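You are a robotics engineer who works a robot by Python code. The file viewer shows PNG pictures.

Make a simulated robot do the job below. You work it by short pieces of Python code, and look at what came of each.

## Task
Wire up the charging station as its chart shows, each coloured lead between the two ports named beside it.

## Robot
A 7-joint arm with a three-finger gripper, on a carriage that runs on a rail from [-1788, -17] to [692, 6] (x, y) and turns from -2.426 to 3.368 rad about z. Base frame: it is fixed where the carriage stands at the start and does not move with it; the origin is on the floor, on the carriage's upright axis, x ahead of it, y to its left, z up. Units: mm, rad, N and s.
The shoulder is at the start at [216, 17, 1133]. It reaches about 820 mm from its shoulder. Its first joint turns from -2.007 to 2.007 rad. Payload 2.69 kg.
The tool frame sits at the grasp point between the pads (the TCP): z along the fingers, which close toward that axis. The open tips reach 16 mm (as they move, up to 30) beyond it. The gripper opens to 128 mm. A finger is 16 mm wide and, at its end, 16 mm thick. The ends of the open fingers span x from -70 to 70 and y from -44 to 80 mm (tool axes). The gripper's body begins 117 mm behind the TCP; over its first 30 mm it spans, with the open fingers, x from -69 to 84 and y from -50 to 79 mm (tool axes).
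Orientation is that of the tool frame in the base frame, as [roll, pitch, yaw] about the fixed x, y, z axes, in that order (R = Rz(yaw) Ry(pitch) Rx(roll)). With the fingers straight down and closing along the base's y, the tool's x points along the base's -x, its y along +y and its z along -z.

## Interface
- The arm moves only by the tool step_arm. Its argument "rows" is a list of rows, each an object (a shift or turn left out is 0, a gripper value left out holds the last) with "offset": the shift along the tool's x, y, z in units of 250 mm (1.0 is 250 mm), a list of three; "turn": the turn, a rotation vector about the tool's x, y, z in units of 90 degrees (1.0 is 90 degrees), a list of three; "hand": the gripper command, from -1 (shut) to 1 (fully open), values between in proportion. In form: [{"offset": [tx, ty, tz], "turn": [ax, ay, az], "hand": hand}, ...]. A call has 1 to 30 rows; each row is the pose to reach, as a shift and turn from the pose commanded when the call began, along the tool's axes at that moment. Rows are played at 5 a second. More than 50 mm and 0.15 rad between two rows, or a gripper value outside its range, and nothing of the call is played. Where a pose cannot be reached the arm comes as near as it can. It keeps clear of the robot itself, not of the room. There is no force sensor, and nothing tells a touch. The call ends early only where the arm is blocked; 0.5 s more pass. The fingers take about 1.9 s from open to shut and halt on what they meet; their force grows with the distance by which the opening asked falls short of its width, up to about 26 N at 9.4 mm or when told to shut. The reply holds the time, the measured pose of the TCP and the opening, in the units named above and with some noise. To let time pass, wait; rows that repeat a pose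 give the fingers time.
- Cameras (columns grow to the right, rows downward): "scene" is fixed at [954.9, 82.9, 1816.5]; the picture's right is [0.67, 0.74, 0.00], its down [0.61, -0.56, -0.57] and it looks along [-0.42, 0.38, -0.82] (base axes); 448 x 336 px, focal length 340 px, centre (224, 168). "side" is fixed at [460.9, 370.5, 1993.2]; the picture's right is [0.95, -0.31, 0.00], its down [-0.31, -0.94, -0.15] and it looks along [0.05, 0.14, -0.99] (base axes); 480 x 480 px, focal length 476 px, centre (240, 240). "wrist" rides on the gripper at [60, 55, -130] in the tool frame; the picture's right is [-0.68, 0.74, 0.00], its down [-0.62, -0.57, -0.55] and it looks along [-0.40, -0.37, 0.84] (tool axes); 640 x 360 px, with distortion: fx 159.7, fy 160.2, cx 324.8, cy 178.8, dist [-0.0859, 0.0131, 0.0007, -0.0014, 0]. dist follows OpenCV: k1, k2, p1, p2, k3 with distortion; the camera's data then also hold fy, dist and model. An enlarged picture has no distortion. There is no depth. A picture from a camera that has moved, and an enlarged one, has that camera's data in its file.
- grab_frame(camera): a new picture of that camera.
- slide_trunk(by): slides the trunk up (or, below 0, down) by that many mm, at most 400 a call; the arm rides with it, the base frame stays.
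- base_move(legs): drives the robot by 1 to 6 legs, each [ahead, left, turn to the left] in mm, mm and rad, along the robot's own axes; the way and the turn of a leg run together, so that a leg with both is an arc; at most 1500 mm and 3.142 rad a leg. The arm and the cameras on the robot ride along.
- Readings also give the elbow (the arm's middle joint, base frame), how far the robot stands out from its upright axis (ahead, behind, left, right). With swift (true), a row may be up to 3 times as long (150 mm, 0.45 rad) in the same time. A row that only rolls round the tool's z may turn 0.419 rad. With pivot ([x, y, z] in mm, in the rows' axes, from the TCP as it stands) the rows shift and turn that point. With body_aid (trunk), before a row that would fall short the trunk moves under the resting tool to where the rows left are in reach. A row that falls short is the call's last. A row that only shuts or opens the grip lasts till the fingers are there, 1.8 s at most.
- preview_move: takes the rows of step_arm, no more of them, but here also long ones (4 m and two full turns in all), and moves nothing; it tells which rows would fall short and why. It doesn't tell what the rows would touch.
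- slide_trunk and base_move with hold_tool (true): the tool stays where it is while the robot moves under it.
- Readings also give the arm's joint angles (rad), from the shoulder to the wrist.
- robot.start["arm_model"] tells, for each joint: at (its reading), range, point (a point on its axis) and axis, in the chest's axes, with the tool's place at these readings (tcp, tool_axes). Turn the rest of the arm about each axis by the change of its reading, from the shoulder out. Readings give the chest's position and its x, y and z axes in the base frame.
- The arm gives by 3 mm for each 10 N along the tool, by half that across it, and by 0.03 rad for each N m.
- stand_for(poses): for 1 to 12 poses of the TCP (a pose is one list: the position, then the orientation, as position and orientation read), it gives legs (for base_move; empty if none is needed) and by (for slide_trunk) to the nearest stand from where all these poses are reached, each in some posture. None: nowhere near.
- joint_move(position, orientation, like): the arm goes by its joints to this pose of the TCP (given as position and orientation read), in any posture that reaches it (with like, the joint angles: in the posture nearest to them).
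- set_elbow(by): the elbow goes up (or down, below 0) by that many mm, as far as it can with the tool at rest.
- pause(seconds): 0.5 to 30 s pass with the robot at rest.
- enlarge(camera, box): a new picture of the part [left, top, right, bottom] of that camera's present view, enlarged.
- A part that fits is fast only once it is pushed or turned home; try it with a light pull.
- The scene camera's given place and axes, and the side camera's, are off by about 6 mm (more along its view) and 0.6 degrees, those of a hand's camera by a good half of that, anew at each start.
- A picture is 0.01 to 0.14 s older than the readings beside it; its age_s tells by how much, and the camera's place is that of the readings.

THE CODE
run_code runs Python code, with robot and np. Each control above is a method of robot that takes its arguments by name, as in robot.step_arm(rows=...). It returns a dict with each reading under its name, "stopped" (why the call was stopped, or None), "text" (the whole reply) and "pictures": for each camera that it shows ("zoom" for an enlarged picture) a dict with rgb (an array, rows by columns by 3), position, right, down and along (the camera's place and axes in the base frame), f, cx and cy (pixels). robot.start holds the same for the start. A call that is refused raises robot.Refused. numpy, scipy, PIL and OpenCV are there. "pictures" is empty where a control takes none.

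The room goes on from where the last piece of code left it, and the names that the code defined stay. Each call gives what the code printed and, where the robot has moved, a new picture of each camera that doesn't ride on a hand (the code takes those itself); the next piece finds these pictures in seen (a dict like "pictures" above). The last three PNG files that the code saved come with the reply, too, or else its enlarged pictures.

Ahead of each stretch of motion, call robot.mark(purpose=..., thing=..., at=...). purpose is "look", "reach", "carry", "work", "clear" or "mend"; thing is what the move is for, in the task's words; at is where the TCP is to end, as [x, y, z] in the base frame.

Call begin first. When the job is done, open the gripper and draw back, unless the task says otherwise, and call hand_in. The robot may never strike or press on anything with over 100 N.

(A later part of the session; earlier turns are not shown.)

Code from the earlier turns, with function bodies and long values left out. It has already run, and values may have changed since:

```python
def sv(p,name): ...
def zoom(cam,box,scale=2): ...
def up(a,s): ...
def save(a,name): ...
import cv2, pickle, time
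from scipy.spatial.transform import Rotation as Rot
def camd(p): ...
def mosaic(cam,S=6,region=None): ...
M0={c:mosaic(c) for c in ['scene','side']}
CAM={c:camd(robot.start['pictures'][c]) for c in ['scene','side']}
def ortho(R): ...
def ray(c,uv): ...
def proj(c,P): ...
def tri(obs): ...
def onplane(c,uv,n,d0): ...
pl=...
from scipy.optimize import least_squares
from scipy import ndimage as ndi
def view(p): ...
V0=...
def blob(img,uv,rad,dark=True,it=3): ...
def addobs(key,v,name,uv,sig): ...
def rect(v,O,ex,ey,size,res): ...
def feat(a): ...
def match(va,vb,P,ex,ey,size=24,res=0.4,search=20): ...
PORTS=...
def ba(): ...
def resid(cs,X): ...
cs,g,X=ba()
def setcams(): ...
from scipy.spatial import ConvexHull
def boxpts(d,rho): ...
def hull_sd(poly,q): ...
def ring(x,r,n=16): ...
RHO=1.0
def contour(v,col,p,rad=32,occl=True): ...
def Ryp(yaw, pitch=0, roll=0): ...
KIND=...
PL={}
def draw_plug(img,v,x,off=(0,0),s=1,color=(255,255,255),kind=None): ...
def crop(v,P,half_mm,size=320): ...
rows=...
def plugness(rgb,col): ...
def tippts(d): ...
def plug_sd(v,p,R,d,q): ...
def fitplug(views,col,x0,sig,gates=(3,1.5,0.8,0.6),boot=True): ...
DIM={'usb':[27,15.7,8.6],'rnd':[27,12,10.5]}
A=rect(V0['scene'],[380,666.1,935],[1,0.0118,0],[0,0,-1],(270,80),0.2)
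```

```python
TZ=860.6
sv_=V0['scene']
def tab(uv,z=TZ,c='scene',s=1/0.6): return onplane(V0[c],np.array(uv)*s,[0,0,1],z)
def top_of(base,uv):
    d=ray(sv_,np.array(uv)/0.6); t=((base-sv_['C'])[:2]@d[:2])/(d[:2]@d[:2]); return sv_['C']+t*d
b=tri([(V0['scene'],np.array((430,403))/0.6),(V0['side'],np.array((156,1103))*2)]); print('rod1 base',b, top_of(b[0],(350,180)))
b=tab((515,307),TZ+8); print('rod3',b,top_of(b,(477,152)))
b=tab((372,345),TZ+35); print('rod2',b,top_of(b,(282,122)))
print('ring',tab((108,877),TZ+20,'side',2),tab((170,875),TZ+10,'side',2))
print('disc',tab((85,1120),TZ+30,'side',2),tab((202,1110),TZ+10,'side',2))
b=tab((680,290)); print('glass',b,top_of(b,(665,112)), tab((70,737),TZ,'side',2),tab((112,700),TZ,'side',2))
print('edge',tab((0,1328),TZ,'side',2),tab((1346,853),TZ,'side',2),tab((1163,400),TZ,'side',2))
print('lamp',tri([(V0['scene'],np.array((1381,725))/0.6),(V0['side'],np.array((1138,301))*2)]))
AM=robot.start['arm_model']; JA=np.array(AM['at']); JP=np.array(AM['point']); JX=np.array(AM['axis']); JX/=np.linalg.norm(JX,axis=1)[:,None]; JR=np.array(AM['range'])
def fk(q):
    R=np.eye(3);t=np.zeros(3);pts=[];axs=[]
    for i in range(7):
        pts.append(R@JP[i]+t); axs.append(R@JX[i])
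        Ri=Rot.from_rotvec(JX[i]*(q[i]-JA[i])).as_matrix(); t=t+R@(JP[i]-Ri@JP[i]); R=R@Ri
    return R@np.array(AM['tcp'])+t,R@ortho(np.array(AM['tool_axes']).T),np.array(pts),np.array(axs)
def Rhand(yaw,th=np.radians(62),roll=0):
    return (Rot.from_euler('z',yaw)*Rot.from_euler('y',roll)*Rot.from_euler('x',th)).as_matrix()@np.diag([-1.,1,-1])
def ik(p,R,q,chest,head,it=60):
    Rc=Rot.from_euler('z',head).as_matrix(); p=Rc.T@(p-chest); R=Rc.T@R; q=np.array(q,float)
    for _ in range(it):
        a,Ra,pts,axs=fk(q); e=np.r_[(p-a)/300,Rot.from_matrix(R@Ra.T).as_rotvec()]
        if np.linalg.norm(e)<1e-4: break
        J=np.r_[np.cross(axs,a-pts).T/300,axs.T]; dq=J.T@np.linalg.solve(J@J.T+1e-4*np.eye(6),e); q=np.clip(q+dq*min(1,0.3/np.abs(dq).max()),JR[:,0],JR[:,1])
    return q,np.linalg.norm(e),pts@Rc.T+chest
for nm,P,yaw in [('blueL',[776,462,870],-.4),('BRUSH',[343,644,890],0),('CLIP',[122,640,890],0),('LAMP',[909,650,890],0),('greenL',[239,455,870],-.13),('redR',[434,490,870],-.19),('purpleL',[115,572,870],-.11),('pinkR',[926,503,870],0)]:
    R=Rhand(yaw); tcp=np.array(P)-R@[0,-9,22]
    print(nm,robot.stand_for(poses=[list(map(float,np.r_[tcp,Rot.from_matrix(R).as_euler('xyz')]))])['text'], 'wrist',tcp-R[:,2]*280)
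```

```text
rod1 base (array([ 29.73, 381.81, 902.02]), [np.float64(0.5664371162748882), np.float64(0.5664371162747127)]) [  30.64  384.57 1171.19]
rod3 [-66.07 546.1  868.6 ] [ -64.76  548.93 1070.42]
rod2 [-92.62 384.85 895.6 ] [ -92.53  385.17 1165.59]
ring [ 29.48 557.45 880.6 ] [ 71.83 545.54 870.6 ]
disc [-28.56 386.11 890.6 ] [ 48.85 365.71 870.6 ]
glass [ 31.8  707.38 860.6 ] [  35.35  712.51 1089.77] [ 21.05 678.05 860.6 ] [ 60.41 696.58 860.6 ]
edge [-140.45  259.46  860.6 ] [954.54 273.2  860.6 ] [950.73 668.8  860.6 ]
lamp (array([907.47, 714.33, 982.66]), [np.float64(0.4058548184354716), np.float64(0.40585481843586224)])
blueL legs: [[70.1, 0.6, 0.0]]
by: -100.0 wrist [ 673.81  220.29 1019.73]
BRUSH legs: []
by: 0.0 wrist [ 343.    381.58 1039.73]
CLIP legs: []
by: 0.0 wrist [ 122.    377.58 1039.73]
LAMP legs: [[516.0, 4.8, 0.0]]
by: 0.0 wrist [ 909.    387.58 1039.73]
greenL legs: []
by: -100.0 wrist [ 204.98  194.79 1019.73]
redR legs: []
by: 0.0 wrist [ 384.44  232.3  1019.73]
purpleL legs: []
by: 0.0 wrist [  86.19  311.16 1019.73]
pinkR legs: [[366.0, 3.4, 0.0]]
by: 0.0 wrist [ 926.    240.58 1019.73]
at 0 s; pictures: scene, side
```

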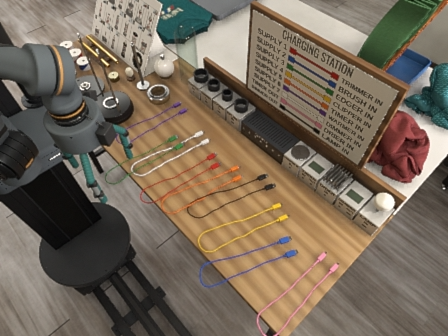

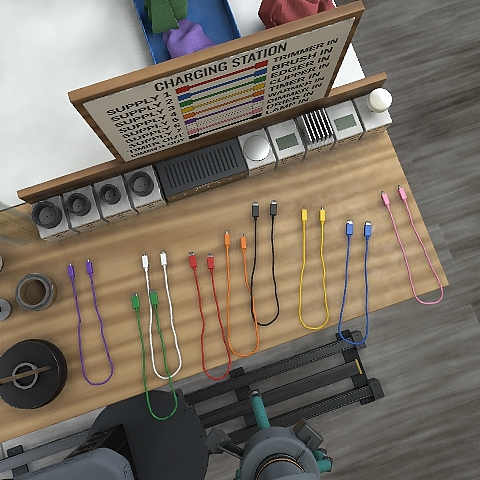

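```python
tests=[('blueL',[776,462,870],-.4),('BRUSH',[343,644,890],0),('blueR90',[790,470,870],-1.3),('S2',[428,644,890],0),('blackR',[615,565,870],-.38),('LAMP',[909,650,890],0),('blackL',[573,575,870],-.3),('redR',[434,490,870],-.19),('greenL',[239,455,870],-.13),('TRIM',[195,640,890],0),('purpleR',[158,568,870],-.11),('CLIP',[122,640,890],0),('purple90',[170,572,870],1.2),('pinkR',[926,503,870],0)]
q0=np.array(robot.start['joint angles'])
for head,xc,dz in [(1.57,500,0),(1.57,500,100),(1.0,350,0)]:
    print('stand',head,xc,dz); chest=np.array([xc,xc*0.0093,1153+dz]); q=q0.copy(); Rc=Rot.from_euler('z',head).as_matrix()
    pc=Rc@fk(q)[0]+chest; Rp=Rc@fk(q)[1]
    for nm,P,yaw in tests:
        R=Rhand(yaw); tcp=np.array(P)-R@[0,-9,22]; rv=Rot.from_matrix(R@Rp.T).as_rotvec()
        for s in np.linspace(0,1,15)[1:]:
            q,e,pts=ik(pc+(tcp-pc)*s,Rot.from_rotvec(rv*s).as_matrix()@Rp,q,chest,head)
        pc,Rp=tcp,R
        print('  ',nm.ljust(9),q,'%.3f'%e,'sh',pts[1].round(),'el',pts[3].round())
```

```text
stand 1.57 500 0
   blueL     [ 1.95 -2.08  0.99  2.28 -2.86  1.31  3.  ] 1.366 sh [ 646.    6. 1133.] el [ 612.  263. 1282.]
   BRUSH     [ 1.95 -2.36  1.45  0.74 -1.75  0.58  3.  ] 0.646 sh [ 646.    6. 1133.] el [ 533.  272. 1153.]
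   blueR90   [ 1.95 -2.36  1.35  1.21 -1.75  1.41  3.  ] 0.828 sh [ 646.    6. 1133.] el [ 533.  271. 1182.]
   S2        [ 1.95 -2.36  1.55  0.55 -1.7   0.36  3.  ] 0.424 sh [ 646.    6. 1133.] el [ 533.  271. 1125.]
   blackR    [ 1.95 -2.36  1.17  1.77 -2.62  1.13  3.  ] 1.260 sh [ 646.    6. 1133.] el [ 537.  262. 1234.]
   LAMP      [ 1.95 -2.02  1.73  0.26 -1.43 -1.    3.  ] 1.738 sh [ 646.    6. 1133.] el [ 666.  281. 1066.]
   blackL    [ 1.85 -2.33  1.12  1.88  1.15 -1.16  1.77] 0.000 sh [ 651.   21. 1133.] el [ 526.  265. 1246.]
   redR      [ 1.18 -2.36  1.09  2.16  1.68 -1.3   2.05] 0.000 sh [ 645.  125. 1133.] el [ 395.  228. 1255.]
   greenL    [ 0.69 -2.24  1.19  1.59  2.24 -1.36  1.56] 0.000 sh [ 600.  186. 1133.] el [ 320.  192. 1226.]
   TRIM      [ 0.63 -1.76  1.23  1.33  1.79 -1.09  1.2 ] 0.000 sh [ 593.  191. 1133.] el [ 337.  311. 1216.]
   purpleR   [ 0.41 -1.76  1.31  1.24  2.14 -1.31  1.27] 0.000 sh [ 563.  208. 1133.] el [ 284.  272. 1194.]
   CLIP      [ 0.36 -1.57  1.31  1.13  1.96 -1.14  1.06] 0.000 sh [ 556.  211. 1133.] el [ 288.  314. 1194.]
   purple90  [ 1.12 -1.71  1.23  1.48 -0.61 -0.88  2.17] 0.000 sh [ 642.  132. 1133.] el [ 486.  368. 1216.]
   pinkR     [ 1.94 -1.06  1.15  1.77 -0.69 -1.11  2.09] 0.000 sh [ 647.    9. 1133.] el [ 859.  185. 1239.]
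stand 1.57 500 100
   blueL     [ 1.95 -2.12  1.33  2.04 -2.86  1.42  3.  ] 1.390 sh [ 646.    6. 1233.] el [ 599.  289. 1287.]
   BRUSH     [ 1.95 -2.36  2.04  0.03 -1.38  0.71  2.88] 0.743 sh [ 646.    6. 1233.] el [ 552.  227. 1092.]
   blueR90   [ 1.95 -2.36  2.13  0.03 -1.63  1.57  2.97] 0.448 sh [ 646.    6. 1233.] el [ 558.  213. 1071.]
   S2        [ 1.95 -2.36  2.08  0.03 -1.15  0.49  2.64] 0.462 sh [ 646.    6. 1233.] el [ 555.  221. 1082.]
   blackR    [ 1.95 -2.36  2.2   0.03 -0.6   1.36  0.47] 2.264 sh [ 646.    6. 1233.] el [ 563.  200. 1055.]
   LAMP      [ 1.95 -1.45  1.99  0.03  1.17  0.62 -0.19] 0.237 sh [ 646.    6. 1233.] el [ 766.  223. 1105.]
   blackL    [ 1.95 -2.36  2.2   0.03 -0.57  1.3   0.65] 2.076 sh [ 646.    6. 1233.] el [ 563.  201. 1056.]
   redR      [ 1.95 -2.36  2.17  0.03 -0.78  1.53  0.93] 1.901 sh [ 646.    6. 1233.] el [ 561.  206. 1062.]
   greenL    [ 1.95 -2.36  2.14  0.03 -1.11  1.76  1.78] 1.995 sh [ 646.    6. 1233.] el [ 558.  212. 1069.]
   TRIM      [ 0.87 -1.98  1.99  0.03 -1.56  1.15  3.  ] 0.066 sh [ 620.  166. 1233.] el [ 398.  276. 1105.]
   purpleR   [ 0.55 -1.88  2.04  0.03 -1.6   1.49  3.  ] 0.119 sh [ 582.  199. 1233.] el [ 348.  255. 1092.]
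   CLIP      [ 0.43 -1.64  1.99  0.03 -1.57  1.26  3.  ] 0.065 sh [ 566.  207. 1233.] el [ 334.  296. 1105.]
   purple90  [ 1.51 -2.05  1.94  0.2  -1.43 -0.66  3.  ] 0.000 sh [ 657.   74. 1233.] el [ 525.  293. 1116.]
   pinkR     [ 1.95 -1.12  2.09  0.03 -1.44 -1.75  3.  ] 1.035 sh [ 646.    8. 1233.] el [ 865.  112. 1095.]
stand 1.0 350 0
   blueL     [ 1.2  -1.16  1.09  2.33  2.47  1.62 -2.11] 0.000 sh [ 536.   23. 1133.] el [ 692.  246. 1253.]
   BRUSH     [-0.38 -0.56  1.07  2.57  2.86  1.89 -2.  ] 0.022 sh [ 412.  208. 1133.] el [ 313.  458. 1261.]
   blueR90   [-0.81  1.    1.08  2.26  2.86  1.49 -1.9 ] 0.454 sh [ 345.  206. 1133.] el [ 532.  401. 1258.]
   S2        [-1.    0.97  1.03  2.47  2.16  1.67 -2.26] 0.000 sh [ 317.  196. 1133.] el [ 453.  423. 1270.]
   blackR    [-0.81  1.22  1.12  2.46  2.07  1.75 -2.36] 0.000 sh [ 346.  206. 1133.] el [ 574.  359. 1246.]
   LAMP      [ 0.22  0.28  1.33  1.07  1.28  1.04 -0.97] 0.000 sh [ 494.  164. 1133.] el [ 747.  300. 1187.]
   blackL    [-0.81  1.15  1.14  2.51  2.03  1.84 -2.44] 0.000 sh [ 345.  206. 1133.] el [ 562.  377. 1240.]
   redR      [-1.66  2.02  1.17  2.57  1.91  1.88 -2.56] 0.000 sh [ 243.  126. 1133.] el [ 466.  293. 1232.]
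   greenL    [-1.95  1.33  1.31  2.57  2.35  2.59 -2.4 ] 0.322 sh [ 228.   83. 1133.] el [ 213.  369. 1194.]
   TRIM      [-1.7   0.96  1.01  2.28  2.86  1.46 -1.96] 0.027 sh [ 240.  120. 1133.] el [ 195.  379. 1275.]
   purpleR   [-1.95  0.96  1.09  2.35  2.86  1.6  -1.89] 0.375 sh [ 228.   83. 1133.] el [ 118.  330. 1256.]
   CLIP      [-1.95  1.04  1.03  2.09  2.86  1.25 -1.93] 0.359 sh [ 228.   83. 1133.] el [ 139.  331. 1272.]
   purple90  [-1.29  1.14  1.12  1.92  1.11  1.28 -1.81] 0.000 sh [ 279.  172. 1133.] el [ 390.  422. 1248.]
   pinkR     [-0.07  0.96  1.39  1.02  0.92  1.35 -1.14] 0.000 sh [ 458.  191. 1133.] el [ 746.  221. 1170.]
at 0 s; pictures: none, as the robot has not moved
```

```python
def follow(q,p0,R0,p1,R1,chest,head,n=15):
    rv=Rot.from_matrix(R1@R0.T).as_rotvec(); worst=0
    for s in np.linspace(0,1,n)[1:]:
        q,e,pts=ik(p0+(p1-p0)*s,Rot.from_rotvec(rv*s).as_matrix()@R0,q,chest,head); worst=max(worst,e)
    return q,worst,pts
for head in (0,0.47):
  for dx in (250,400,550):
    chest=np.array([0,0,1153.]); Rc=Rot.from_euler('z',head).as_matrix(); p0=Rc@fk(q0)[0]+chest; R0=Rc@fk(q0)[1]
    R=Rhand(0); p1=np.array([dx,644,890])-R@[0,-9,22]; q1,e,pts=follow(q0,p0,R0,p1,R,chest,head)
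    print(head,dx,'ins',q1,'%.3f'%e,'sh',pts[1].round(),'el',pts[3].round())
    for y,yaw in [(460,-.4),(460,0),(480,-1.3),(550,0.6),(550,1.2)]:
        R2=Rhand(yaw); p2=np.array([dx,y,870])-R2@[0,-9,22]; q,e,pts=follow(q1,p1,R,p2,R2,chest,head)
        print('      ',y,yaw,q,'%.3f'%e,'sh',pts[1].round(),'el',pts[3].round())
```

```text
0 250 ins [ 0.39 -1.86  1.24  1.31  2.81  0.57 -1.6 ] 0.000 sh [ 205.  -59. 1133.] el [ 234.  223. 1213.]
       460 -0.4 [ 0.82 -2.36  1.11  1.98  2.86  1.21 -1.93] 0.351 sh [ 167. -115. 1133.] el [ 177.  157. 1250.]
       460 0 [ 0.97 -2.24  1.12  1.87  2.51  1.11 -1.82] 0.000 sh [ 148. -130. 1133.] el [ 230.  132. 1245.]
       480 -1.3 [ 0.43 -2.36  1.02  2.18  2.86  1.24 -1.82] 2.036 sh [ 203.  -65. 1133.] el [ 111.  181. 1273.]
       550 0.6 [ 0.31 -1.42  1.26  1.39  1.49  1.06 -1.3 ] 0.000 sh [ 209.  -48. 1133.] el [ 335.  206. 1208.]
       550 1.2 [-0.32 -0.63  1.52  0.7   0.5   1.75 -1.22] 0.000 sh [ 209.   50. 1133.] el [ 375.  286. 1132.]
0 400 ins [ 0.05 -1.18  1.21  1.4   2.25  0.72 -1.38] 0.000 sh [ 217.   -8. 1133.] el [ 336.  246. 1222.]
       460 -0.4 [ 0.54 -1.78  1.1   2.    2.86  1.23 -1.91] 0.014 sh [ 194.  -81. 1133.] el [ 283.  176. 1251.]
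       460 0 [ 0.58 -1.52  1.13  1.82  2.14  1.1  -1.73] 0.000 sh [ 191.  -86. 1133.] el [ 354.  135. 1242.]
       480 -1.3 [-1.95  0.9   1.06  2.25  2.86  1.42 -1.84] 0.764 sh [   1.  146. 1133.] el [ 133.  378. 1263.]
       550 0.6 [-0.05 -0.72  1.37  1.08  1.01  1.29 -1.14] 0.000 sh [ 217.    8. 1133.] el [ 423.  210. 1177.]
       550 1.2 [-0.74  0.1   1.58  0.49  0.09  2.19 -1.48] 0.245 sh [ 186.   93. 1133.] el [ 405.  267. 1078.]
0 550 ins [-0.25 -0.55  1.37  0.96  1.52  0.79 -0.83] 0.000 sh [ 212.   38. 1133.] el [ 415.  244. 1175.]
       460 -0.4 [ 0.51 -1.37  1.18  1.64  2.52  0.91 -1.67] 0.000 sh [ 197.  -76. 1133.] el [ 378.  137. 1230.]
       460 0 [ 0.3  -0.93  1.24  1.44  1.64  1.01 -1.34] 0.000 sh [ 210.  -47. 1133.] el [ 440.  118. 1212.]
       480 -1.3 [-1.87  1.11  1.16  1.8   2.86  1.08 -1.97] 0.665 sh [  13.  150. 1133.] el [ 215.  340. 1237.]
       550 0.6 [-0.5   0.02  1.63  0.39  0.52  1.74 -0.97] 0.176 sh [ 201.   69. 1133.] el [ 444.  198. 1063.]
       550 1.2 [-0.59  0.05  1.62  0.33 -0.11  2.49 -1.67] 0.677 sh [ 204.   63. 1133.] el [ 433.  216. 1065.]
0.47 250 ins [ 0.73 -1.72  1.14  1.61  2.78  0.8  -1.71] 0.000 sh [ 205.  -13. 1133.] el [ 236.  260. 1241.]
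       460 -0.4 [-0.06 -1.39  1.31  2.57  2.86  2.31 -1.82] 0.355 sh [ 189.  107. 1133.] el [  89.  375. 1193.]
       460 0 [ 1.27 -2.07  1.09  2.1   2.48  1.33 -1.96] 0.000 sh [ 163.  -85. 1133.] el [ 243.  174. 1254.]
       480 -1.3 [-1.95  0.95  0.97  2.56  2.86  1.48 -1.6 ] 1.182 sh [ -65.  130. 1133.] el [ -40.  386. 1286.]
       550 0.6 [ 0.75 -1.35  1.21  1.55  1.51  1.11 -1.45] 0.000 sh [ 204.  -17. 1133.] el [ 340.  229. 1223.]
       550 1.2 [ 0.23 -0.69  1.46  0.85  0.51  1.71 -1.29] 0.000 sh [ 206.   65. 1133.] el [ 378.  297. 1151.]
0.47 400 ins [ 0.36 -0.95  1.12  1.67  2.24  0.92 -1.57] 0.000 sh [ 210.   44. 1133.] el [ 344.  282. 1246.]
       460 -0.4 [ 0.75 -1.47  1.09  2.28  2.7   1.56 -2.03] 0.000 sh [ 205.  -15. 1133.] el [ 305.  236. 1255.]
       460 0 [ 0.82 -1.2   1.09  2.08  2.06  1.3  -1.95] 0.000 sh [ 201.  -27. 1133.] el [ 381.  176. 1254.]
       480 -1.3 [-1.56  1.01  1.06  2.28  2.86  1.46 -1.85] 0.730 sh [ -16.  168. 1133.] el [ 124.  396. 1263.]
       550 0.6 [ 0.38 -0.62  1.31  1.23  1.    1.31 -1.26] 0.000 sh [ 210.   42. 1133.] el [ 427.  229. 1193.]
       550 1.2 [-0.22  0.08  1.62  0.42  0.04  2.27 -1.53] 0.217 sh [ 186.  111. 1133.] el [ 407.  277. 1067.]
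0.47 550 ins [ 0.16 -0.41  1.3   1.14  1.56  0.87 -1.01] 0.000 sh [ 203.   75. 1133.] el [ 417.  265. 1196.]
       460 -0.4 [ 0.58 -0.82  1.1   2.    2.34  1.23 -1.89] 0.000 sh [ 210.   11. 1133.] el [ 415.  189. 1251.]
       460 0 [ 0.56 -0.59  1.18  1.63  1.58  1.12 -1.52] 0.000 sh [ 210.   13. 1133.] el [ 455.  146. 1229.]
       480 -1.3 [-1.33  1.1   1.13  1.88  2.86  1.13 -1.94] 0.549 sh [  18.  180. 1133.] el [ 229.  357. 1243.]
       550 0.6 [ 0.    0.03  1.61  0.44  0.5   1.77 -1.03] 0.156 sh [ 196.   92. 1133.] el [ 446.  212. 1069.]
       550 1.2 [ 0.1  -0.2   1.76  0.05 -0.2   2.69 -1.7 ] 0.646 sh [ 186.  112. 1133.] el [ 435.  249. 1103.]
at 0 s; pictures: none, as the robot has not moved
```

```python
def ikfix(p,R,q,chest,head,q1):
    Rc=Rot.from_euler('z',head).as_matrix(); p=Rc.T@(p-chest); R=Rc.T@R; q=np.array(q,float); q[0]=q1
    w=p-R[:,2]*280; sh=fk(q)[2][1]; az=np.arctan2(*(w-sh)[[1,0]]); q[1]=-((az-0.552+np.pi)%(2*np.pi)-np.pi)+JA[1]-(q1-JA[0])
    q[1]=(q[1]+np.pi)%(2*np.pi)-np.pi
    for _ in range(40):
        a,Ra,pts,axs=fk(q); e=np.r_[(p-a)/300,Rot.from_matrix(R@Ra.T).as_rotvec()]
        if np.linalg.norm(e)<1e-4: break
        J=np.r_[np.cross(axs,a-pts).T/300,axs.T][:,1:]; dq=J.T@np.linalg.solve(J@J.T+1e-4*np.eye(6),e); q[1:]+=dq*min(1,0.4/np.abs(dq).max())
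    return q,np.linalg.norm(e),pts@Rc.T+chest
for head,xc,dz in [(1.57,500,0),(1.57,500,100),(1.2,450,60)]:
    print('stand',head,xc,dz); chest=np.array([xc,xc*0.0093,1153+dz])
    for nm,P,yaw in tests:
        R=Rhand(yaw); tcp=np.array(P)-R@[0,-9,22]; s=nm.ljust(9)
        for q1 in (-1.5,-0.75,0,0.75,1.5):
            q,e,pts=ikfix(tcp,R,[0,0,1.2,1.7,0.3,-1.1,1.7],chest,head,q1)
            mg=np.min(np.minimum(q-JR[:,0],JR[:,1]-q))
            s+=(' | %.2f e%.1f w%4.1f %4.1f %3.1f'%(mg,q[3],q[4],q[5],q[6]) if e<1e-3 and mg>0 else ' |'+' '*25)
        print(s)
```

```text
stand 1.57 500 0
blueL     |                          | 0.18 e2.1 w-0.6 -1.3 1.9 |                          |                          |                         
BRUSH     | 0.45 e2.1 w 0.3 -1.2 1.9 | 0.07 e2.5 w 0.8 -1.8 2.2 | 0.13 e2.4 w 1.2 -1.6 2.3 | 0.61 e2.0 w 1.3 -1.2 1.8 | 0.06 e1.3 w 1.4 -0.9 1.2
blueR90   | 0.32 e1.7 w 1.2 -1.0 1.6 | 0.33 e2.2 w 1.1 -1.4 2.1 | 0.02 e2.5 w 1.4 -1.7 2.6 | 0.20 e2.4 w 1.8 -1.3 2.3 | 0.45 e1.9 w 2.1 -1.3 1.8
S2        | 0.45 e2.0 w 0.0 -1.2 1.9 | 0.06 e2.5 w 0.4 -1.8 2.1 |                          | 0.32 e2.2 w 1.1 -1.4 2.0 | 0.21 e1.7 w 1.1 -1.0 1.6
blackR    | 0.24 e2.1 w 0.1 -1.3 1.9 | 0.04 e2.5 w 0.3 -1.9 2.0 |                          |                          | 0.34 e2.2 w 1.2 -1.4 2.0
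LAMP      |                          |                          | 0.45 e1.3 w-1.2 -1.1 2.6 | 0.78 e1.8 w-0.8 -1.1 2.1 | 0.45 e1.6 w-0.7 -0.9 2.2
blackL    | 0.31 e2.1 w 0.1 -1.3 1.9 | 0.00 e2.6 w 0.4 -2.0 2.1 |                          | 0.02 e2.5 w 1.3 -1.7 2.6 | 0.28 e2.1 w 1.2 -1.3 2.0
redR      |                          |                          |                          | 0.19 e2.4 w 1.7 -1.3 2.3 |                         
greenL    | 0.02 e2.5 w 1.4 -1.7 2.6 | 0.04 e2.5 w 1.7 -1.3 2.5 | 0.47 e2.1 w 2.1 -1.3 2.0 | 0.07 e1.5 w 2.2 -1.4 1.5 |                         
TRIM      | 0.45 e1.9 w 0.8 -1.1 1.8 | 0.36 e2.2 w 1.1 -1.3 2.0 | 0.66 e1.9 w 1.5 -1.2 1.7 | 0.48 e1.2 w 1.8 -1.1 1.1 |                         
purpleR   | 0.45 e2.0 w 1.2 -1.2 1.9 | 0.46 e2.1 w 1.6 -1.3 2.0 | 0.90 e1.7 w 2.0 -1.3 1.6 | 0.30 e0.7 w 2.3 -1.4 0.9 |                         
CLIP      | 0.45 e1.7 w 1.0 -1.0 1.6 | 0.62 e1.9 w 1.3 -1.2 1.7 | 1.03 e1.5 w 1.8 -1.1 1.4 |                          |                         
purple90  | 0.45 e1.5 w-1.3 -1.2 2.4 | 0.48 e2.1 w-0.9 -1.3 1.9 | 0.36 e2.2 w-0.4 -1.4 1.8 | 0.75 e1.8 w-0.4 -1.1 2.0 | 0.31 e1.0 w-1.0 -0.7 2.5
pinkR     |                          |                          | 0.50 e1.4 w-1.4 -1.3 2.5 | 0.61 e2.0 w-1.1 -1.3 2.0 | 0.45 e2.0 w-0.7 -1.3 2.0
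stand 1.57 500 100
blueL     |                          | 0.18 e1.9 w-0.6 -1.4 1.8 | 0.31 e2.3 w-0.5 -1.7 1.5 | 0.11 e2.5 w 0.6 -2.7 2.1 | 0.24 e2.3 w 1.1 -2.3 2.6
BRUSH     | 0.45 e1.8 w 0.4 -1.4 2.0 | 0.34 e2.2 w 0.8 -1.9 2.3 | 0.40 e2.2 w 1.2 -1.7 2.4 | 0.69 e1.7 w 1.3 -1.2 1.9 | 0.06 e1.0 w 1.4 -0.9 1.2
blueR90   | 0.32 e1.4 w 1.2 -1.1 1.7 | 0.61 e2.0 w 1.1 -1.5 2.2 | 0.33 e2.2 w 1.4 -1.7 2.6 | 0.49 e2.1 w 1.8 -1.3 2.4 | 0.45 e1.6 w 2.1 -1.3 1.8
S2        | 0.45 e1.8 w 0.1 -1.3 1.9 | 0.33 e2.2 w 0.5 -1.9 2.1 | 0.24 e2.3 w 1.1 -2.1 2.5 | 0.57 e2.0 w 1.1 -1.5 2.2 | 0.21 e1.5 w 1.0 -1.0 1.7
blackR    | 0.24 e1.8 w 0.2 -1.4 1.9 | 0.35 e2.2 w 0.4 -2.0 2.1 |                          | 0.29 e2.3 w 1.4 -1.9 2.7 | 0.34 e1.9 w 1.2 -1.4 2.1
LAMP      |                          |                          | 0.48 e1.0 w-1.2 -1.1 2.5 | 0.93 e1.5 w-0.7 -1.2 2.1 | 0.45 e1.3 w-0.6 -1.0 2.1
blackL    | 0.31 e1.8 w 0.2 -1.4 1.9 | 0.32 e2.2 w 0.4 -2.1 2.1 |                          | 0.34 e2.2 w 1.4 -1.8 2.6 | 0.28 e1.8 w 1.2 -1.4 2.1
redR      | 0.28 e2.3 w 0.7 -2.2 2.3 |                          | 0.00 e2.4 w 1.6 -1.4 3.0 | 0.27 e2.1 w 1.7 -1.3 2.4 |                         
greenL    | 0.34 e2.2 w 1.4 -1.8 2.6 | 0.35 e2.2 w 1.7 -1.3 2.6 | 0.69 e1.8 w 2.1 -1.2 2.0 | 0.07 e1.2 w 2.2 -1.4 1.6 |                         
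TRIM      | 0.45 e1.7 w 0.8 -1.2 1.9 | 0.61 e2.0 w 1.1 -1.4 2.1 | 0.90 e1.7 w 1.5 -1.2 1.8 | 0.48 e0.8 w 1.9 -1.1 1.1 |                         
purpleR   | 0.45 e1.7 w 1.2 -1.3 2.0 | 0.73 e1.8 w 1.5 -1.3 2.1 | 0.92 e1.4 w 1.9 -1.3 1.6 |                          |                         
CLIP      | 0.45 e1.5 w 1.0 -1.1 1.7 | 0.86 e1.7 w 1.3 -1.2 1.9 | 1.15 e1.3 w 1.7 -1.1 1.4 |                          |                         
purple90  | 0.45 e1.2 w-1.2 -1.2 2.3 | 0.75 e1.8 w-0.8 -1.3 1.8 | 0.63 e1.9 w-0.4 -1.5 1.8 | 1.03 e1.5 w-0.4 -1.1 2.0 | 0.23 e0.4 w-1.2 -0.7 2.8
pinkR     |                          |                          | 0.51 e1.1 w-1.4 -1.3 2.5 | 0.88 e1.7 w-1.0 -1.3 1.9 | 0.45 e1.7 w-0.6 -1.3 1.9
stand 1.2 450 60
blueL     |                          | 0.46 e2.1 w-0.6 -1.4 1.7 | 0.09 e2.5 w-0.3 -1.9 1.5 |                          | 0.30 e2.3 w 0.7 -1.9 2.2
BRUSH     | 0.39 e2.2 w 0.4 -1.6 2.0 | 0.16 e2.4 w 1.0 -2.0 2.4 | 0.39 e2.2 w 1.2 -1.5 2.2 | 0.42 e1.6 w 1.2 -1.1 1.7 |                         
blueR90   | 0.45 e1.7 w 1.0 -1.2 1.8 | 0.36 e2.2 w 1.1 -1.7 2.3 | 0.23 e2.3 w 1.5 -1.6 2.6 | 0.56 e2.0 w 1.8 -1.3 2.1 | 0.27 e1.4 w 2.0 -1.3 1.6
S2        | 0.45 e2.1 w 0.1 -1.5 1.9 | 0.11 e2.5 w 0.7 -2.1 2.3 | 0.20 e2.4 w 1.0 -1.9 2.4 | 0.60 e1.9 w 1.0 -1.3 1.9 | 0.00 e1.4 w 0.9 -0.8 1.5
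blackR    | 0.45 e2.1 w 0.1 -1.5 1.9 | 0.12 e2.4 w 0.5 -2.3 2.1 |                          | 0.30 e2.3 w 1.2 -1.7 2.4 | 0.16 e1.8 w 1.1 -1.3 1.9
LAMP      |                          |                          | 0.63 e1.3 w-1.1 -1.1 2.4 | 0.84 e1.5 w-0.7 -1.0 2.2 | 0.45 e0.9 w-1.0 -0.7 2.6
blackL    | 0.45 e2.1 w 0.1 -1.6 1.9 | 0.09 e2.5 w 0.6 -2.4 2.2 | 0.03 e2.5 w 1.5 -2.4 3.0 | 0.35 e2.2 w 1.2 -1.6 2.4 | 0.10 e1.8 w 1.0 -1.2 1.9
redR      | 0.02 e2.5 w 0.8 -2.7 2.4 |                          | 0.09 e2.5 w 1.6 -1.5 2.9 | 0.09 e2.1 w 1.6 -1.4 2.3 |                         
greenL    | 0.08 e2.5 w 1.5 -1.8 2.9 | 0.28 e2.3 w 1.8 -1.2 2.5 | 0.38 e1.8 w 2.1 -1.3 1.9 |                          |                         
TRIM      | 0.45 e2.1 w 0.9 -1.4 2.1 | 0.49 e2.1 w 1.2 -1.4 2.1 | 0.89 e1.6 w 1.5 -1.2 1.6 | 0.20 e0.6 w 1.9 -1.0 0.8 |                         
purpleR   | 0.45 e2.1 w 1.3 -1.4 2.2 | 0.64 e1.9 w 1.7 -1.3 2.0 | 0.66 e1.3 w 2.0 -1.3 1.5 |                          |                         
CLIP      | 0.45 e1.9 w 1.0 -1.2 1.9 | 0.76 e1.8 w 1.4 -1.2 1.8 | 0.81 e1.2 w 1.8 -1.1 1.2 |                          |                         
purple90  | 0.45 e1.6 w-1.2 -1.3 2.1 | 0.51 e2.1 w-0.7 -1.4 1.7 | 0.61 e2.0 w-0.4 -1.4 1.9 | 0.72 e1.4 w-0.6 -1.0 2.1 |                         
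pinkR     |                          |                          | 0.70 e1.4 w-1.3 -1.3 2.3 | 0.79 e1.8 w-0.9 -1.3 2.0 | 0.45 e1.5 w-0.8 -1.1 2.1
at 0 s; pictures: none, as the robot has not moved
```

```python
for head,dz in [(0,0),(0,80)]:
  print('stand',head,dz); chest=np.array([0,0,1153+dz])
  for y,z,yaw,offs in [(644,890,0,(100,200,300,400,500,600)),(462,870,-.4,(300,400,500,600,700)),(462,870,-.1,(300,400,500,600)),(480,870,-1.3,(400,550,700)),(570,870,1.0,(100,250,400))]:
    for dx in offs:
        R=Rhand(yaw); tcp=np.array([dx,y,z])-R@[0,-9,22]; s=('%d %.1f %d'%(y,yaw,dx)).ljust(14)
        for q1 in (-1.0,-0.5,0,0.5):
            q,e,pts=ikfix(tcp,R,[0,0,1.2,1.7,0.0,-1.1,1.9],chest,head,q1)
            mg=np.min(np.minimum(q-JR[:,0],JR[:,1]-q))
            s+=(' | %.2f e%.1f w%4.1f %4.1f %3.1f'%(mg,q[3],q[4],q[5],q[6]) if e<1e-3 and mg>0 else ' |'+' '*25)
        print(s)
```

```text
stand 0 0
644 0.0 100    | 0.25 e2.3 w 0.6 -1.5 2.0 | 0.55 e2.0 w 0.6 -1.2 1.9 | 0.49 e1.6 w 0.6 -0.8 1.6 | 0.07 e1.1 w 0.6 -0.5 1.3
644 0.0 200    | 0.26 e2.3 w 0.2 -1.5 2.0 | 0.48 e2.1 w 0.3 -1.2 1.9 | 0.74 e1.7 w 0.3 -0.9 1.8 | 0.29 e1.2 w 0.1 -0.5 1.7
644 0.0 300    | 0.43 e2.1 w-0.2 -1.3 1.9 | 0.56 e2.0 w-0.0 -1.2 1.9 | 0.92 e1.6 w-0.1 -0.8 1.9 | 0.51 e1.1 w-0.4 -0.5 2.1
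644 0.0 400    | 0.73 e1.8 w-0.6 -1.1 2.1 | 0.78 e1.8 w-0.4 -1.0 2.0 | 0.88 e1.4 w-0.5 -0.8 2.1 | 0.21 e0.7 w-1.2 -0.4 2.8
644 0.0 500    | 0.55 e1.4 w-1.1 -1.0 2.4 | 0.65 e1.4 w-0.9 -0.9 2.4 | 0.42 e1.0 w-1.1 -0.7 2.6 |                         
644 0.0 600    |                          |                          |                          |                         
462 -0.4 300   |                          |                          | 0.16 e2.4 w 0.9 -1.7 2.3 | 0.29 e2.1 w 0.8 -1.3 2.0
462 -0.4 400   | 0.00 e2.6 w 0.1 -1.9 1.8 |                          | 0.22 e2.4 w 0.5 -1.7 2.1 | 0.55 e2.0 w 0.4 -1.2 1.9
462 -0.4 500   | 0.35 e2.2 w-0.4 -1.4 1.8 | 0.26 e2.3 w-0.0 -1.5 1.9 | 0.42 e2.1 w 0.1 -1.4 1.9 | 0.77 e1.8 w 0.1 -1.0 1.9
462 -0.4 600   | 0.80 e1.8 w-0.7 -1.1 2.1 | 0.65 e1.9 w-0.4 -1.2 2.0 | 0.77 e1.8 w-0.3 -1.1 2.0 | 0.94 e1.4 w-0.4 -0.8 2.1
462 -0.4 700   | 0.39 e1.1 w-1.2 -1.0 2.6 | 0.68 e1.4 w-0.9 -0.9 2.3 | 0.69 e1.3 w-0.8 -0.8 2.3 | 0.16 e0.7 w-1.3 -0.5 2.8
462 -0.1 300   |                          |                          | 0.12 e2.4 w 0.4 -1.8 2.1 | 0.43 e2.1 w 0.2 -1.4 1.9
462 -0.1 400   | 0.23 e2.3 w-0.7 -1.4 1.7 | 0.14 e2.4 w-0.3 -1.6 1.8 | 0.30 e2.3 w-0.1 -1.5 1.9 | 0.62 e1.9 w-0.2 -1.2 1.9
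462 -0.1 500   | 0.66 e1.9 w-1.0 -1.2 2.0 | 0.51 e2.1 w-0.7 -1.3 1.9 | 0.61 e2.0 w-0.5 -1.2 2.0 | 0.88 e1.6 w-0.6 -1.0 2.1
462 -0.1 600   | 0.48 e1.3 w-1.3 -1.2 2.5 | 0.72 e1.6 w-1.1 -1.1 2.3 | 0.71 e1.5 w-0.9 -1.0 2.3 | 0.41 e1.1 w-1.1 -0.9 2.6
480 -1.3 400   | 0.39 e2.2 w 1.6 -1.3 2.1 | 0.67 e1.9 w 1.9 -1.3 1.8 | 0.62 e1.5 w 2.1 -1.3 1.4 | 0.18 e0.8 w 2.2 -1.3 1.0
480 -1.3 550   | 0.57 e2.0 w 1.2 -1.2 1.9 | 0.73 e1.8 w 1.4 -1.2 1.7 | 0.98 e1.4 w 1.7 -1.1 1.4 | 0.49 e0.7 w 2.0 -1.1 0.8
480 -1.3 700   | 0.95 e1.5 w 0.9 -0.8 1.5 | 1.12 e1.4 w 1.1 -0.9 1.4 | 0.99 e1.0 w 1.5 -0.8 1.0 |                         
570 1.0 100    | 0.70 e1.9 w-1.3 -1.3 2.1 | 0.79 e1.7 w-1.2 -1.2 2.2 | 0.46 e1.3 w-1.3 -1.2 2.5 |                         
570 1.0 250    | 0.41 e1.3 w-1.6 -1.5 2.6 | 0.38 e1.2 w-1.5 -1.4 2.6 |                          |                         
570 1.0 400    |                          |                          |                          |                         
stand 0 80
644 0.0 100    | 0.44 e2.1 w 0.7 -1.6 2.1 | 0.73 e1.8 w 0.7 -1.3 1.9 | 0.49 e1.4 w 0.6 -0.9 1.7 | 0.07 e0.8 w 0.6 -0.5 1.3
644 0.0 200    | 0.45 e2.1 w 0.3 -1.6 2.0 | 0.66 e1.9 w 0.4 -1.4 2.0 | 0.74 e1.5 w 0.3 -1.0 1.8 | 0.29 e0.9 w 0.1 -0.5 1.7
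644 0.0 300    | 0.61 e2.0 w-0.1 -1.4 1.9 | 0.74 e1.8 w 0.0 -1.3 1.9 | 1.00 e1.5 w-0.0 -0.9 1.9 | 0.51 e0.8 w-0.4 -0.4 2.1
644 0.0 400    | 0.91 e1.7 w-0.5 -1.2 2.0 | 0.97 e1.6 w-0.4 -1.1 2.0 | 0.92 e1.2 w-0.4 -0.8 2.1 |                         
644 0.0 500    | 0.60 e1.2 w-1.0 -1.0 2.4 | 0.70 e1.2 w-0.8 -0.9 2.3 | 0.37 e0.7 w-1.1 -0.7 2.6 |                         
644 0.0 600    |                          |                          |                          |                         
462 -0.4 300   |                          | 0.16 e2.4 w 1.2 -2.3 2.7 | 0.39 e2.2 w 1.0 -1.8 2.3 | 0.29 e1.9 w 0.8 -1.4 2.0
462 -0.4 400   | 0.25 e2.3 w 0.1 -2.0 1.9 | 0.25 e2.3 w 0.6 -2.1 2.2 | 0.44 e2.1 w 0.6 -1.8 2.1 | 0.61 e1.8 w 0.4 -1.3 2.0
462 -0.4 500   | 0.56 e2.0 w-0.3 -1.5 1.8 | 0.48 e2.1 w 0.0 -1.6 1.9 | 0.63 e1.9 w 0.2 -1.5 1.9 | 0.88 e1.6 w 0.1 -1.1 1.9
462 -0.4 600   | 0.95 e1.6 w-0.7 -1.2 2.1 | 0.85 e1.7 w-0.4 -1.2 1.9 | 0.97 e1.6 w-0.2 -1.1 2.0 | 0.96 e1.2 w-0.4 -0.8 2.0
462 -0.4 700   | 0.35 e0.8 w-1.2 -1.0 2.7 | 0.70 e1.1 w-0.9 -0.9 2.3 | 0.70 e1.0 w-0.8 -0.8 2.3 |                         
462 -0.1 300   | 0.16 e2.4 w-0.2 -1.9 1.6 | 0.17 e2.4 w 0.4 -2.3 2.1 | 0.35 e2.2 w 0.5 -1.9 2.1 | 0.55 e1.9 w 0.3 -1.5 2.0
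462 -0.1 400   | 0.45 e2.1 w-0.6 -1.5 1.6 | 0.37 e2.2 w-0.2 -1.7 1.7 | 0.51 e2.1 w-0.0 -1.6 1.9 | 0.82 e1.7 w-0.1 -1.3 1.9
462 -0.1 500   | 0.87 e1.7 w-0.9 -1.3 2.0 | 0.71 e1.9 w-0.6 -1.3 1.9 | 0.82 e1.7 w-0.5 -1.3 1.9 | 0.92 e1.4 w-0.6 -1.0 2.1
462 -0.1 600   | 0.50 e1.1 w-1.3 -1.2 2.5 | 0.76 e1.4 w-1.0 -1.1 2.2 | 0.74 e1.3 w-0.9 -1.0 2.3 | 0.34 e0.7 w-1.2 -0.8 2.7
480 -1.3 400   | 0.60 e2.0 w 1.6 -1.4 2.2 | 0.88 e1.7 w 1.8 -1.3 1.9 | 0.62 e1.2 w 2.0 -1.3 1.5 |                         
480 -1.3 550   | 0.77 e1.8 w 1.2 -1.3 2.0 | 0.93 e1.6 w 1.4 -1.2 1.8 | 0.98 e1.2 w 1.7 -1.1 1.4 |                         
480 -1.3 700   | 0.95 e1.3 w 0.9 -0.9 1.5 | 1.18 e1.2 w 1.1 -0.9 1.4 | 0.61 e0.6 w 1.6 -0.8 0.9 |                         
570 1.0 100    | 0.91 e1.7 w-1.2 -1.3 2.0 | 0.85 e1.5 w-1.1 -1.2 2.2 | 0.47 e1.0 w-1.3 -1.2 2.5 |                         
570 1.0 250    | 0.42 e1.0 w-1.6 -1.5 2.6 | 0.38 e1.0 w-1.5 -1.4 2.6 |                          |                         
570 1.0 400    |                          |                          |                          |
at 0 s; pictures: none, as the robot has not moved
```

```python
TH=np.radians(62)
def hvec(yaw): return np.array([-np.sin(yaw),np.cos(yaw),0])
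def eul(R): return [float(a) for a in Rot.from_matrix(R).as_euler('xyz')]
def fl(a): return [float(x) for x in a]
def rd(r): return np.array(r['position'],float),Rot.from_euler('xyz',r['orientation']).as_matrix()
PIN=np.array([0,-9,22.])
x=PL['blueL']; R=Rhand(x[3]); P=x[:3]-hvec(x[3])*50+[0,0,115]; tcp=P-R@PIN
robot.mark(purpose='reach',thing='blue lead, first plug',at=fl(x[:3]-hvec(x[3])*9+[0,0,4]-R@PIN))
r=robot.base_move(legs=[[150,1.4,0]]); print(r['text'])
q,e,pts=ikfix(tcp,R,[0,0,1.2,1.7,0.0,-1.1,1.9],np.array([150,1.4,1153]),0,-0.3); print(q,e)
r=robot.joint_move(position=fl(tcp),orientation=eul(R),like=fl(q)); print(r['text']); print(tcp,eul(R)); print(r['orientation'],r['position'])
CMD=[tcp.copy(),R.copy()]; LAST=r
w=robot.grab_frame(camera='wrist')['pictures']['wrist']; save(up(w['rgb'],2),'a.png'); print({a:b for a,b in w.items() if a!='rgb'})
```

```text
time: 2.0
position: [597.2, 162.3, 1195.1]
orientation: [3.14, 0.0, 3.141]
grip_width: 127.9
joint angles: [-0.112, -0.442, 0.003, 1.574, -0.611, 1.902, -0.059]
elbow: [401.1, 38.2, 1437.2]
trunk travel left (down, up): [-770.0, 220.0]
robot x, y, heading: [154.5, 2.6, 0.004]
stands out: [750.0, 2151.0, 253.0, 218.0]
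chest position: [151.3, 2.0, 1153.2]
chest axes: [[1.0, 0.0031, 0.0002], [-0.0031, 1.0, 0.0002], [-0.0002, -0.0002, 1.0]]
[-0.3  -0.13  0.74  2.09 -0.62 -1.01  2.11] 1.2476893141742532e-06
time: 6.0
position: [750.4, 411.4, 999.0]
orientation: [2.06, -0.001, 2.741]
grip_width: 127.9
joint angles: [-0.208, -0.267, 0.742, 2.091, -0.576, -1.0, 2.098]
elbow: [561.0, 135.9, 1343.8]
trunk travel left (down, up): [-770.0, 220.0]
robot x, y, heading: [154.7, 2.6, 0.004]
stands out: [750.0, 2152.0, 458.0, 219.0]
chest position: [152.4, 1.5, 1152.7]
chest axes: [[1.0, 0.0031, -0.0001], [-0.0031, 1.0, 0.0001], [0.0001, -0.0001, 1.0]]
[750.36 411.22 998.6 ] [2.0594885173533095, 2.220446049250313e-16, 2.741339582978907]
[2.06, -0.001, 2.741] [750.4, 411.4, 999.0]
{'position': array([ 661.6,  352.3, 1108.5]), 'right': array([0.76, 0.05, 0.65]), 'down': array([ 0.27, -0.93, -0.24]), 'along': array([ 0.59,  0.36, -0.72]), 'f': 159.7, 'cx': 324.8, 'cy': 178.8, 'fy': 160.2, 'dist': array([-0.09,  0.01,  0.  , -0.  ,  0.  ]), 'model': 'radial', 'age_s': 0.046}
at 6 s; pictures: scene, side, a.png
```

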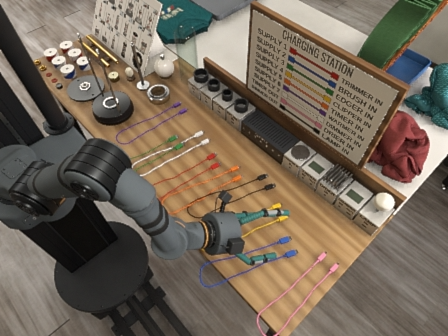

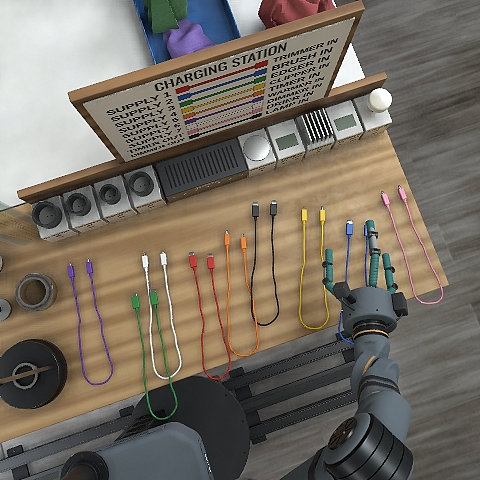

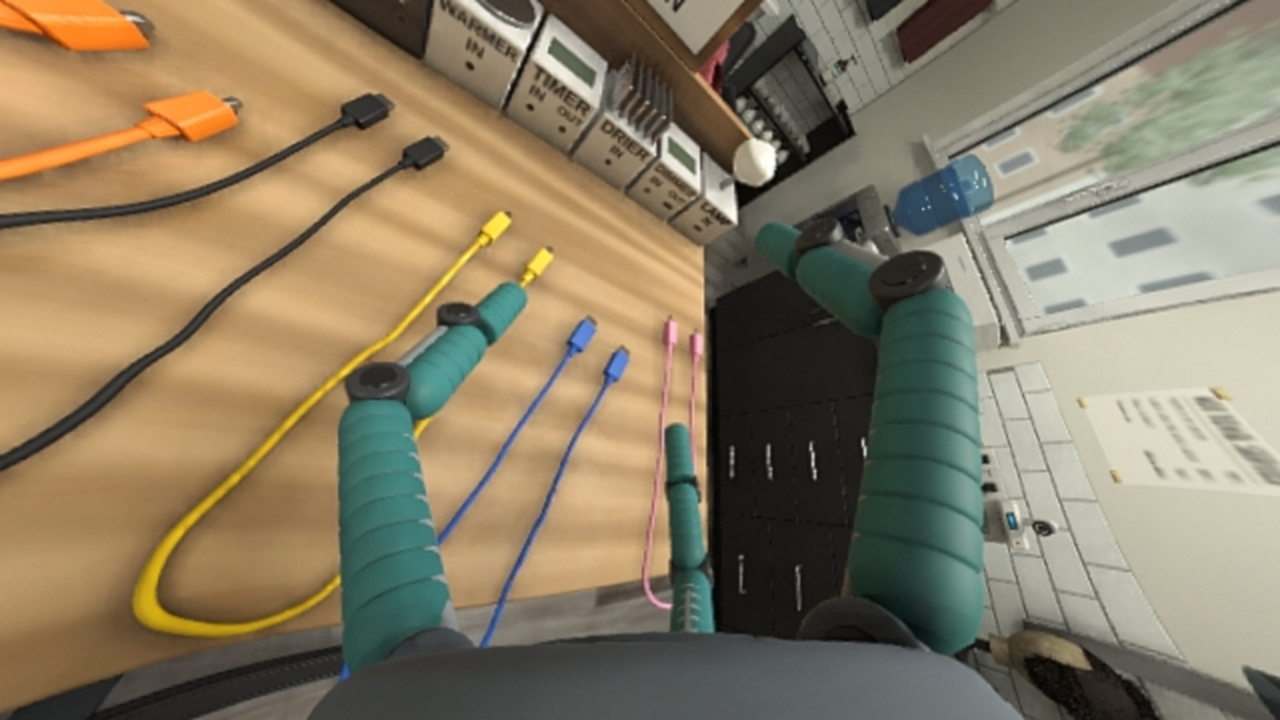

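```python
WP=robot.start['pictures']['wrist']
def nom_ext(r,w):
    p,R=rd(r); c=camd(w); return R.T@(c['C']-p), ortho(c['R'])@R
e1=nom_ext(robot.start,WP); e2=nom_ext(LAST,w); print(e1[0],e2[0]); print(np.round(e1[1]*1000)); print(np.round(e2[1]*1000))
EXT0=dict(p=(e1[0]+e2[0])/2,R=ortho(e1[1]+e2[1])); EXT=dict(p=EXT0['p'].copy(),R=EXT0['R'].copy())
def wcam(pose,ext=None):
    ext=ext or EXT; return dict(C=pose[0]+pose[1]@ext['p'],R=ext['R']@pose[1].T)
def rawpix(c,P):
    q=c['R']@(np.array(P,float)-c['C']); x,y=q[:2]/q[2]; r2=x*x+y*y; k1,k2,p1,p2,_=WP['dist']
    s=1+k1*r2+k2*r2*r2
    return np.array([(x*s+2*p1*x*y+p2*(r2+2*x*x))*WP['f']+WP['cx'],(y*s+p1*(r2+2*y*y)+2*p2*x*y)*WP['fy']+WP['cy']])
def wzoom(P,pose=None,mag=6):
    c=wcam(pose or CMD); u,v=rawpix(c,P); w,h=640/mag,360/mag
    u=np.clip(u,w/2,640-w/2); v=np.clip(v,h/2,360-h/2)
    p=robot.enlarge(camera='wrist',box=fl([u-w/2,v-h/2,u+w/2,v+h/2]))['pictures']['zoom']
    return dict(c,f=float(p['f']),cx=float(p['cx']),cy=float(p['cy']),rgb=p['rgb'])
FIX={c:dict(C=cs[c]['C'].copy(),R=cs[c]['R'].copy(),f=CAM[c]['f'],cx=CAM[c]['cx'],cy=CAM[c]['cy']) for c in('scene','side')}
def fzoom(cam,P,mag=6):
    c=FIX[cam]; u,v=proj(c,np.array(P,float)); W,H=2*c['cx'],2*c['cy']; w,h=W/mag,H/mag
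    u=np.clip(u,w/2,W-w/2); v=np.clip(v,h/2,H-h/2)
    p=robot.enlarge(camera=cam,box=fl([u-w/2,v-h/2,u+w/2,v+h/2]))['pictures']['zoom']
    return dict(C=c['C'],R=c['R'],f=float(p['f']),cx=float(p['cx']),cy=float(p['cy']),rgb=p['rgb'])
def mark(img,uv,color=(255,0,0),r=4):
    u,v=(np.array(uv)-0.5)*16; u=int(u);v=int(v)
    cv2.line(img,(u-r*16,v),(u+r*16,v),color,1,cv2.LINE_AA,4); cv2.line(img,(u,v-r*16),(u,v+r*16),color,1,cv2.LINE_AA,4)
def grid(ims,n):
    h=max(i.shape[0] for i in ims); w=max(i.shape[1] for i in ims)
    ims=[np.pad(i,((0,h-i.shape[0]),(0,w-i.shape[1]),(0,0))) for i in ims]
    while len(ims)%n: ims.append(np.zeros((h,w,3),np.uint8))
    return np.vstack([np.hstack(ims[i:i+n]) for i in range(0,len(ims),n)])
PORT={k:X[k].copy() for k in PORTS}
V1={k:wzoom(P) for k,P in [('a',PORT['TIMERIN']+[-10,0,10]),('b',PORT['DIMIN']),('blue',(PL['blueL'][:3]+PL['blueR'][:3])/2),('yellow',(PL['yellowL'][:3]+PL['yellowR'][:3])/2),('pink',PL['pinkL'][:3]),('orange',PL['orangeR'][:3])]}
POSE1=[CMD[0].copy(),CMD[1].copy()]
ims=[]
for k,v in V1.items():
    im=v['rgb'].copy()
    for n,P in PORT.items():
        uv=proj(v,P)
        if 0<uv[0]<640 and 0<uv[1]<360: mark(im,uv)
    for n,x in PL.items():
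        uv=proj(v,x[:3])
        if 0<uv[0]<640 and 0<uv[1]<360: draw_plug(im,v,x)
    ims.append(im)
save(grid(ims,2),'a.png')
F1={c:fzoom(c,CMD[0]-CMD[1][:,2]*45,5 if c=='side' else 4) for c in FIX}
ims=[]
for c,v in F1.items():
    v=crop(v,CMD[0]-CMD[1][:,2]*45,115,700); im=v['rgb'].copy()
    for a in (90,210,330):
        P=CMD[0]+CMD[1]@[72*np.cos(np.radians(a)),72*np.sin(np.radians(a)),8]; uv=proj(v,P); rr=8*v['f']/((P-v['C'])@v['R'][2])
        cv2.circle(im,tuple(((uv-.5)*16).astype(int)),int(rr*16),(255,255,0),1,cv2.LINE_AA,4)
    ims.append(im)
save(grid(ims,2),'b.png')
```

```text
[  59.89   53.91 -128.61] [  58.83   54.76 -130.03]
[[-675.  738.   -1.]
 [-616. -564. -551.]
 [-407. -371.  835.]]
[[-677.  736.    0.]
 [-615. -565. -549.]
 [-405. -372.  835.]]
at 6 s; pictures: a.png, b.png
```

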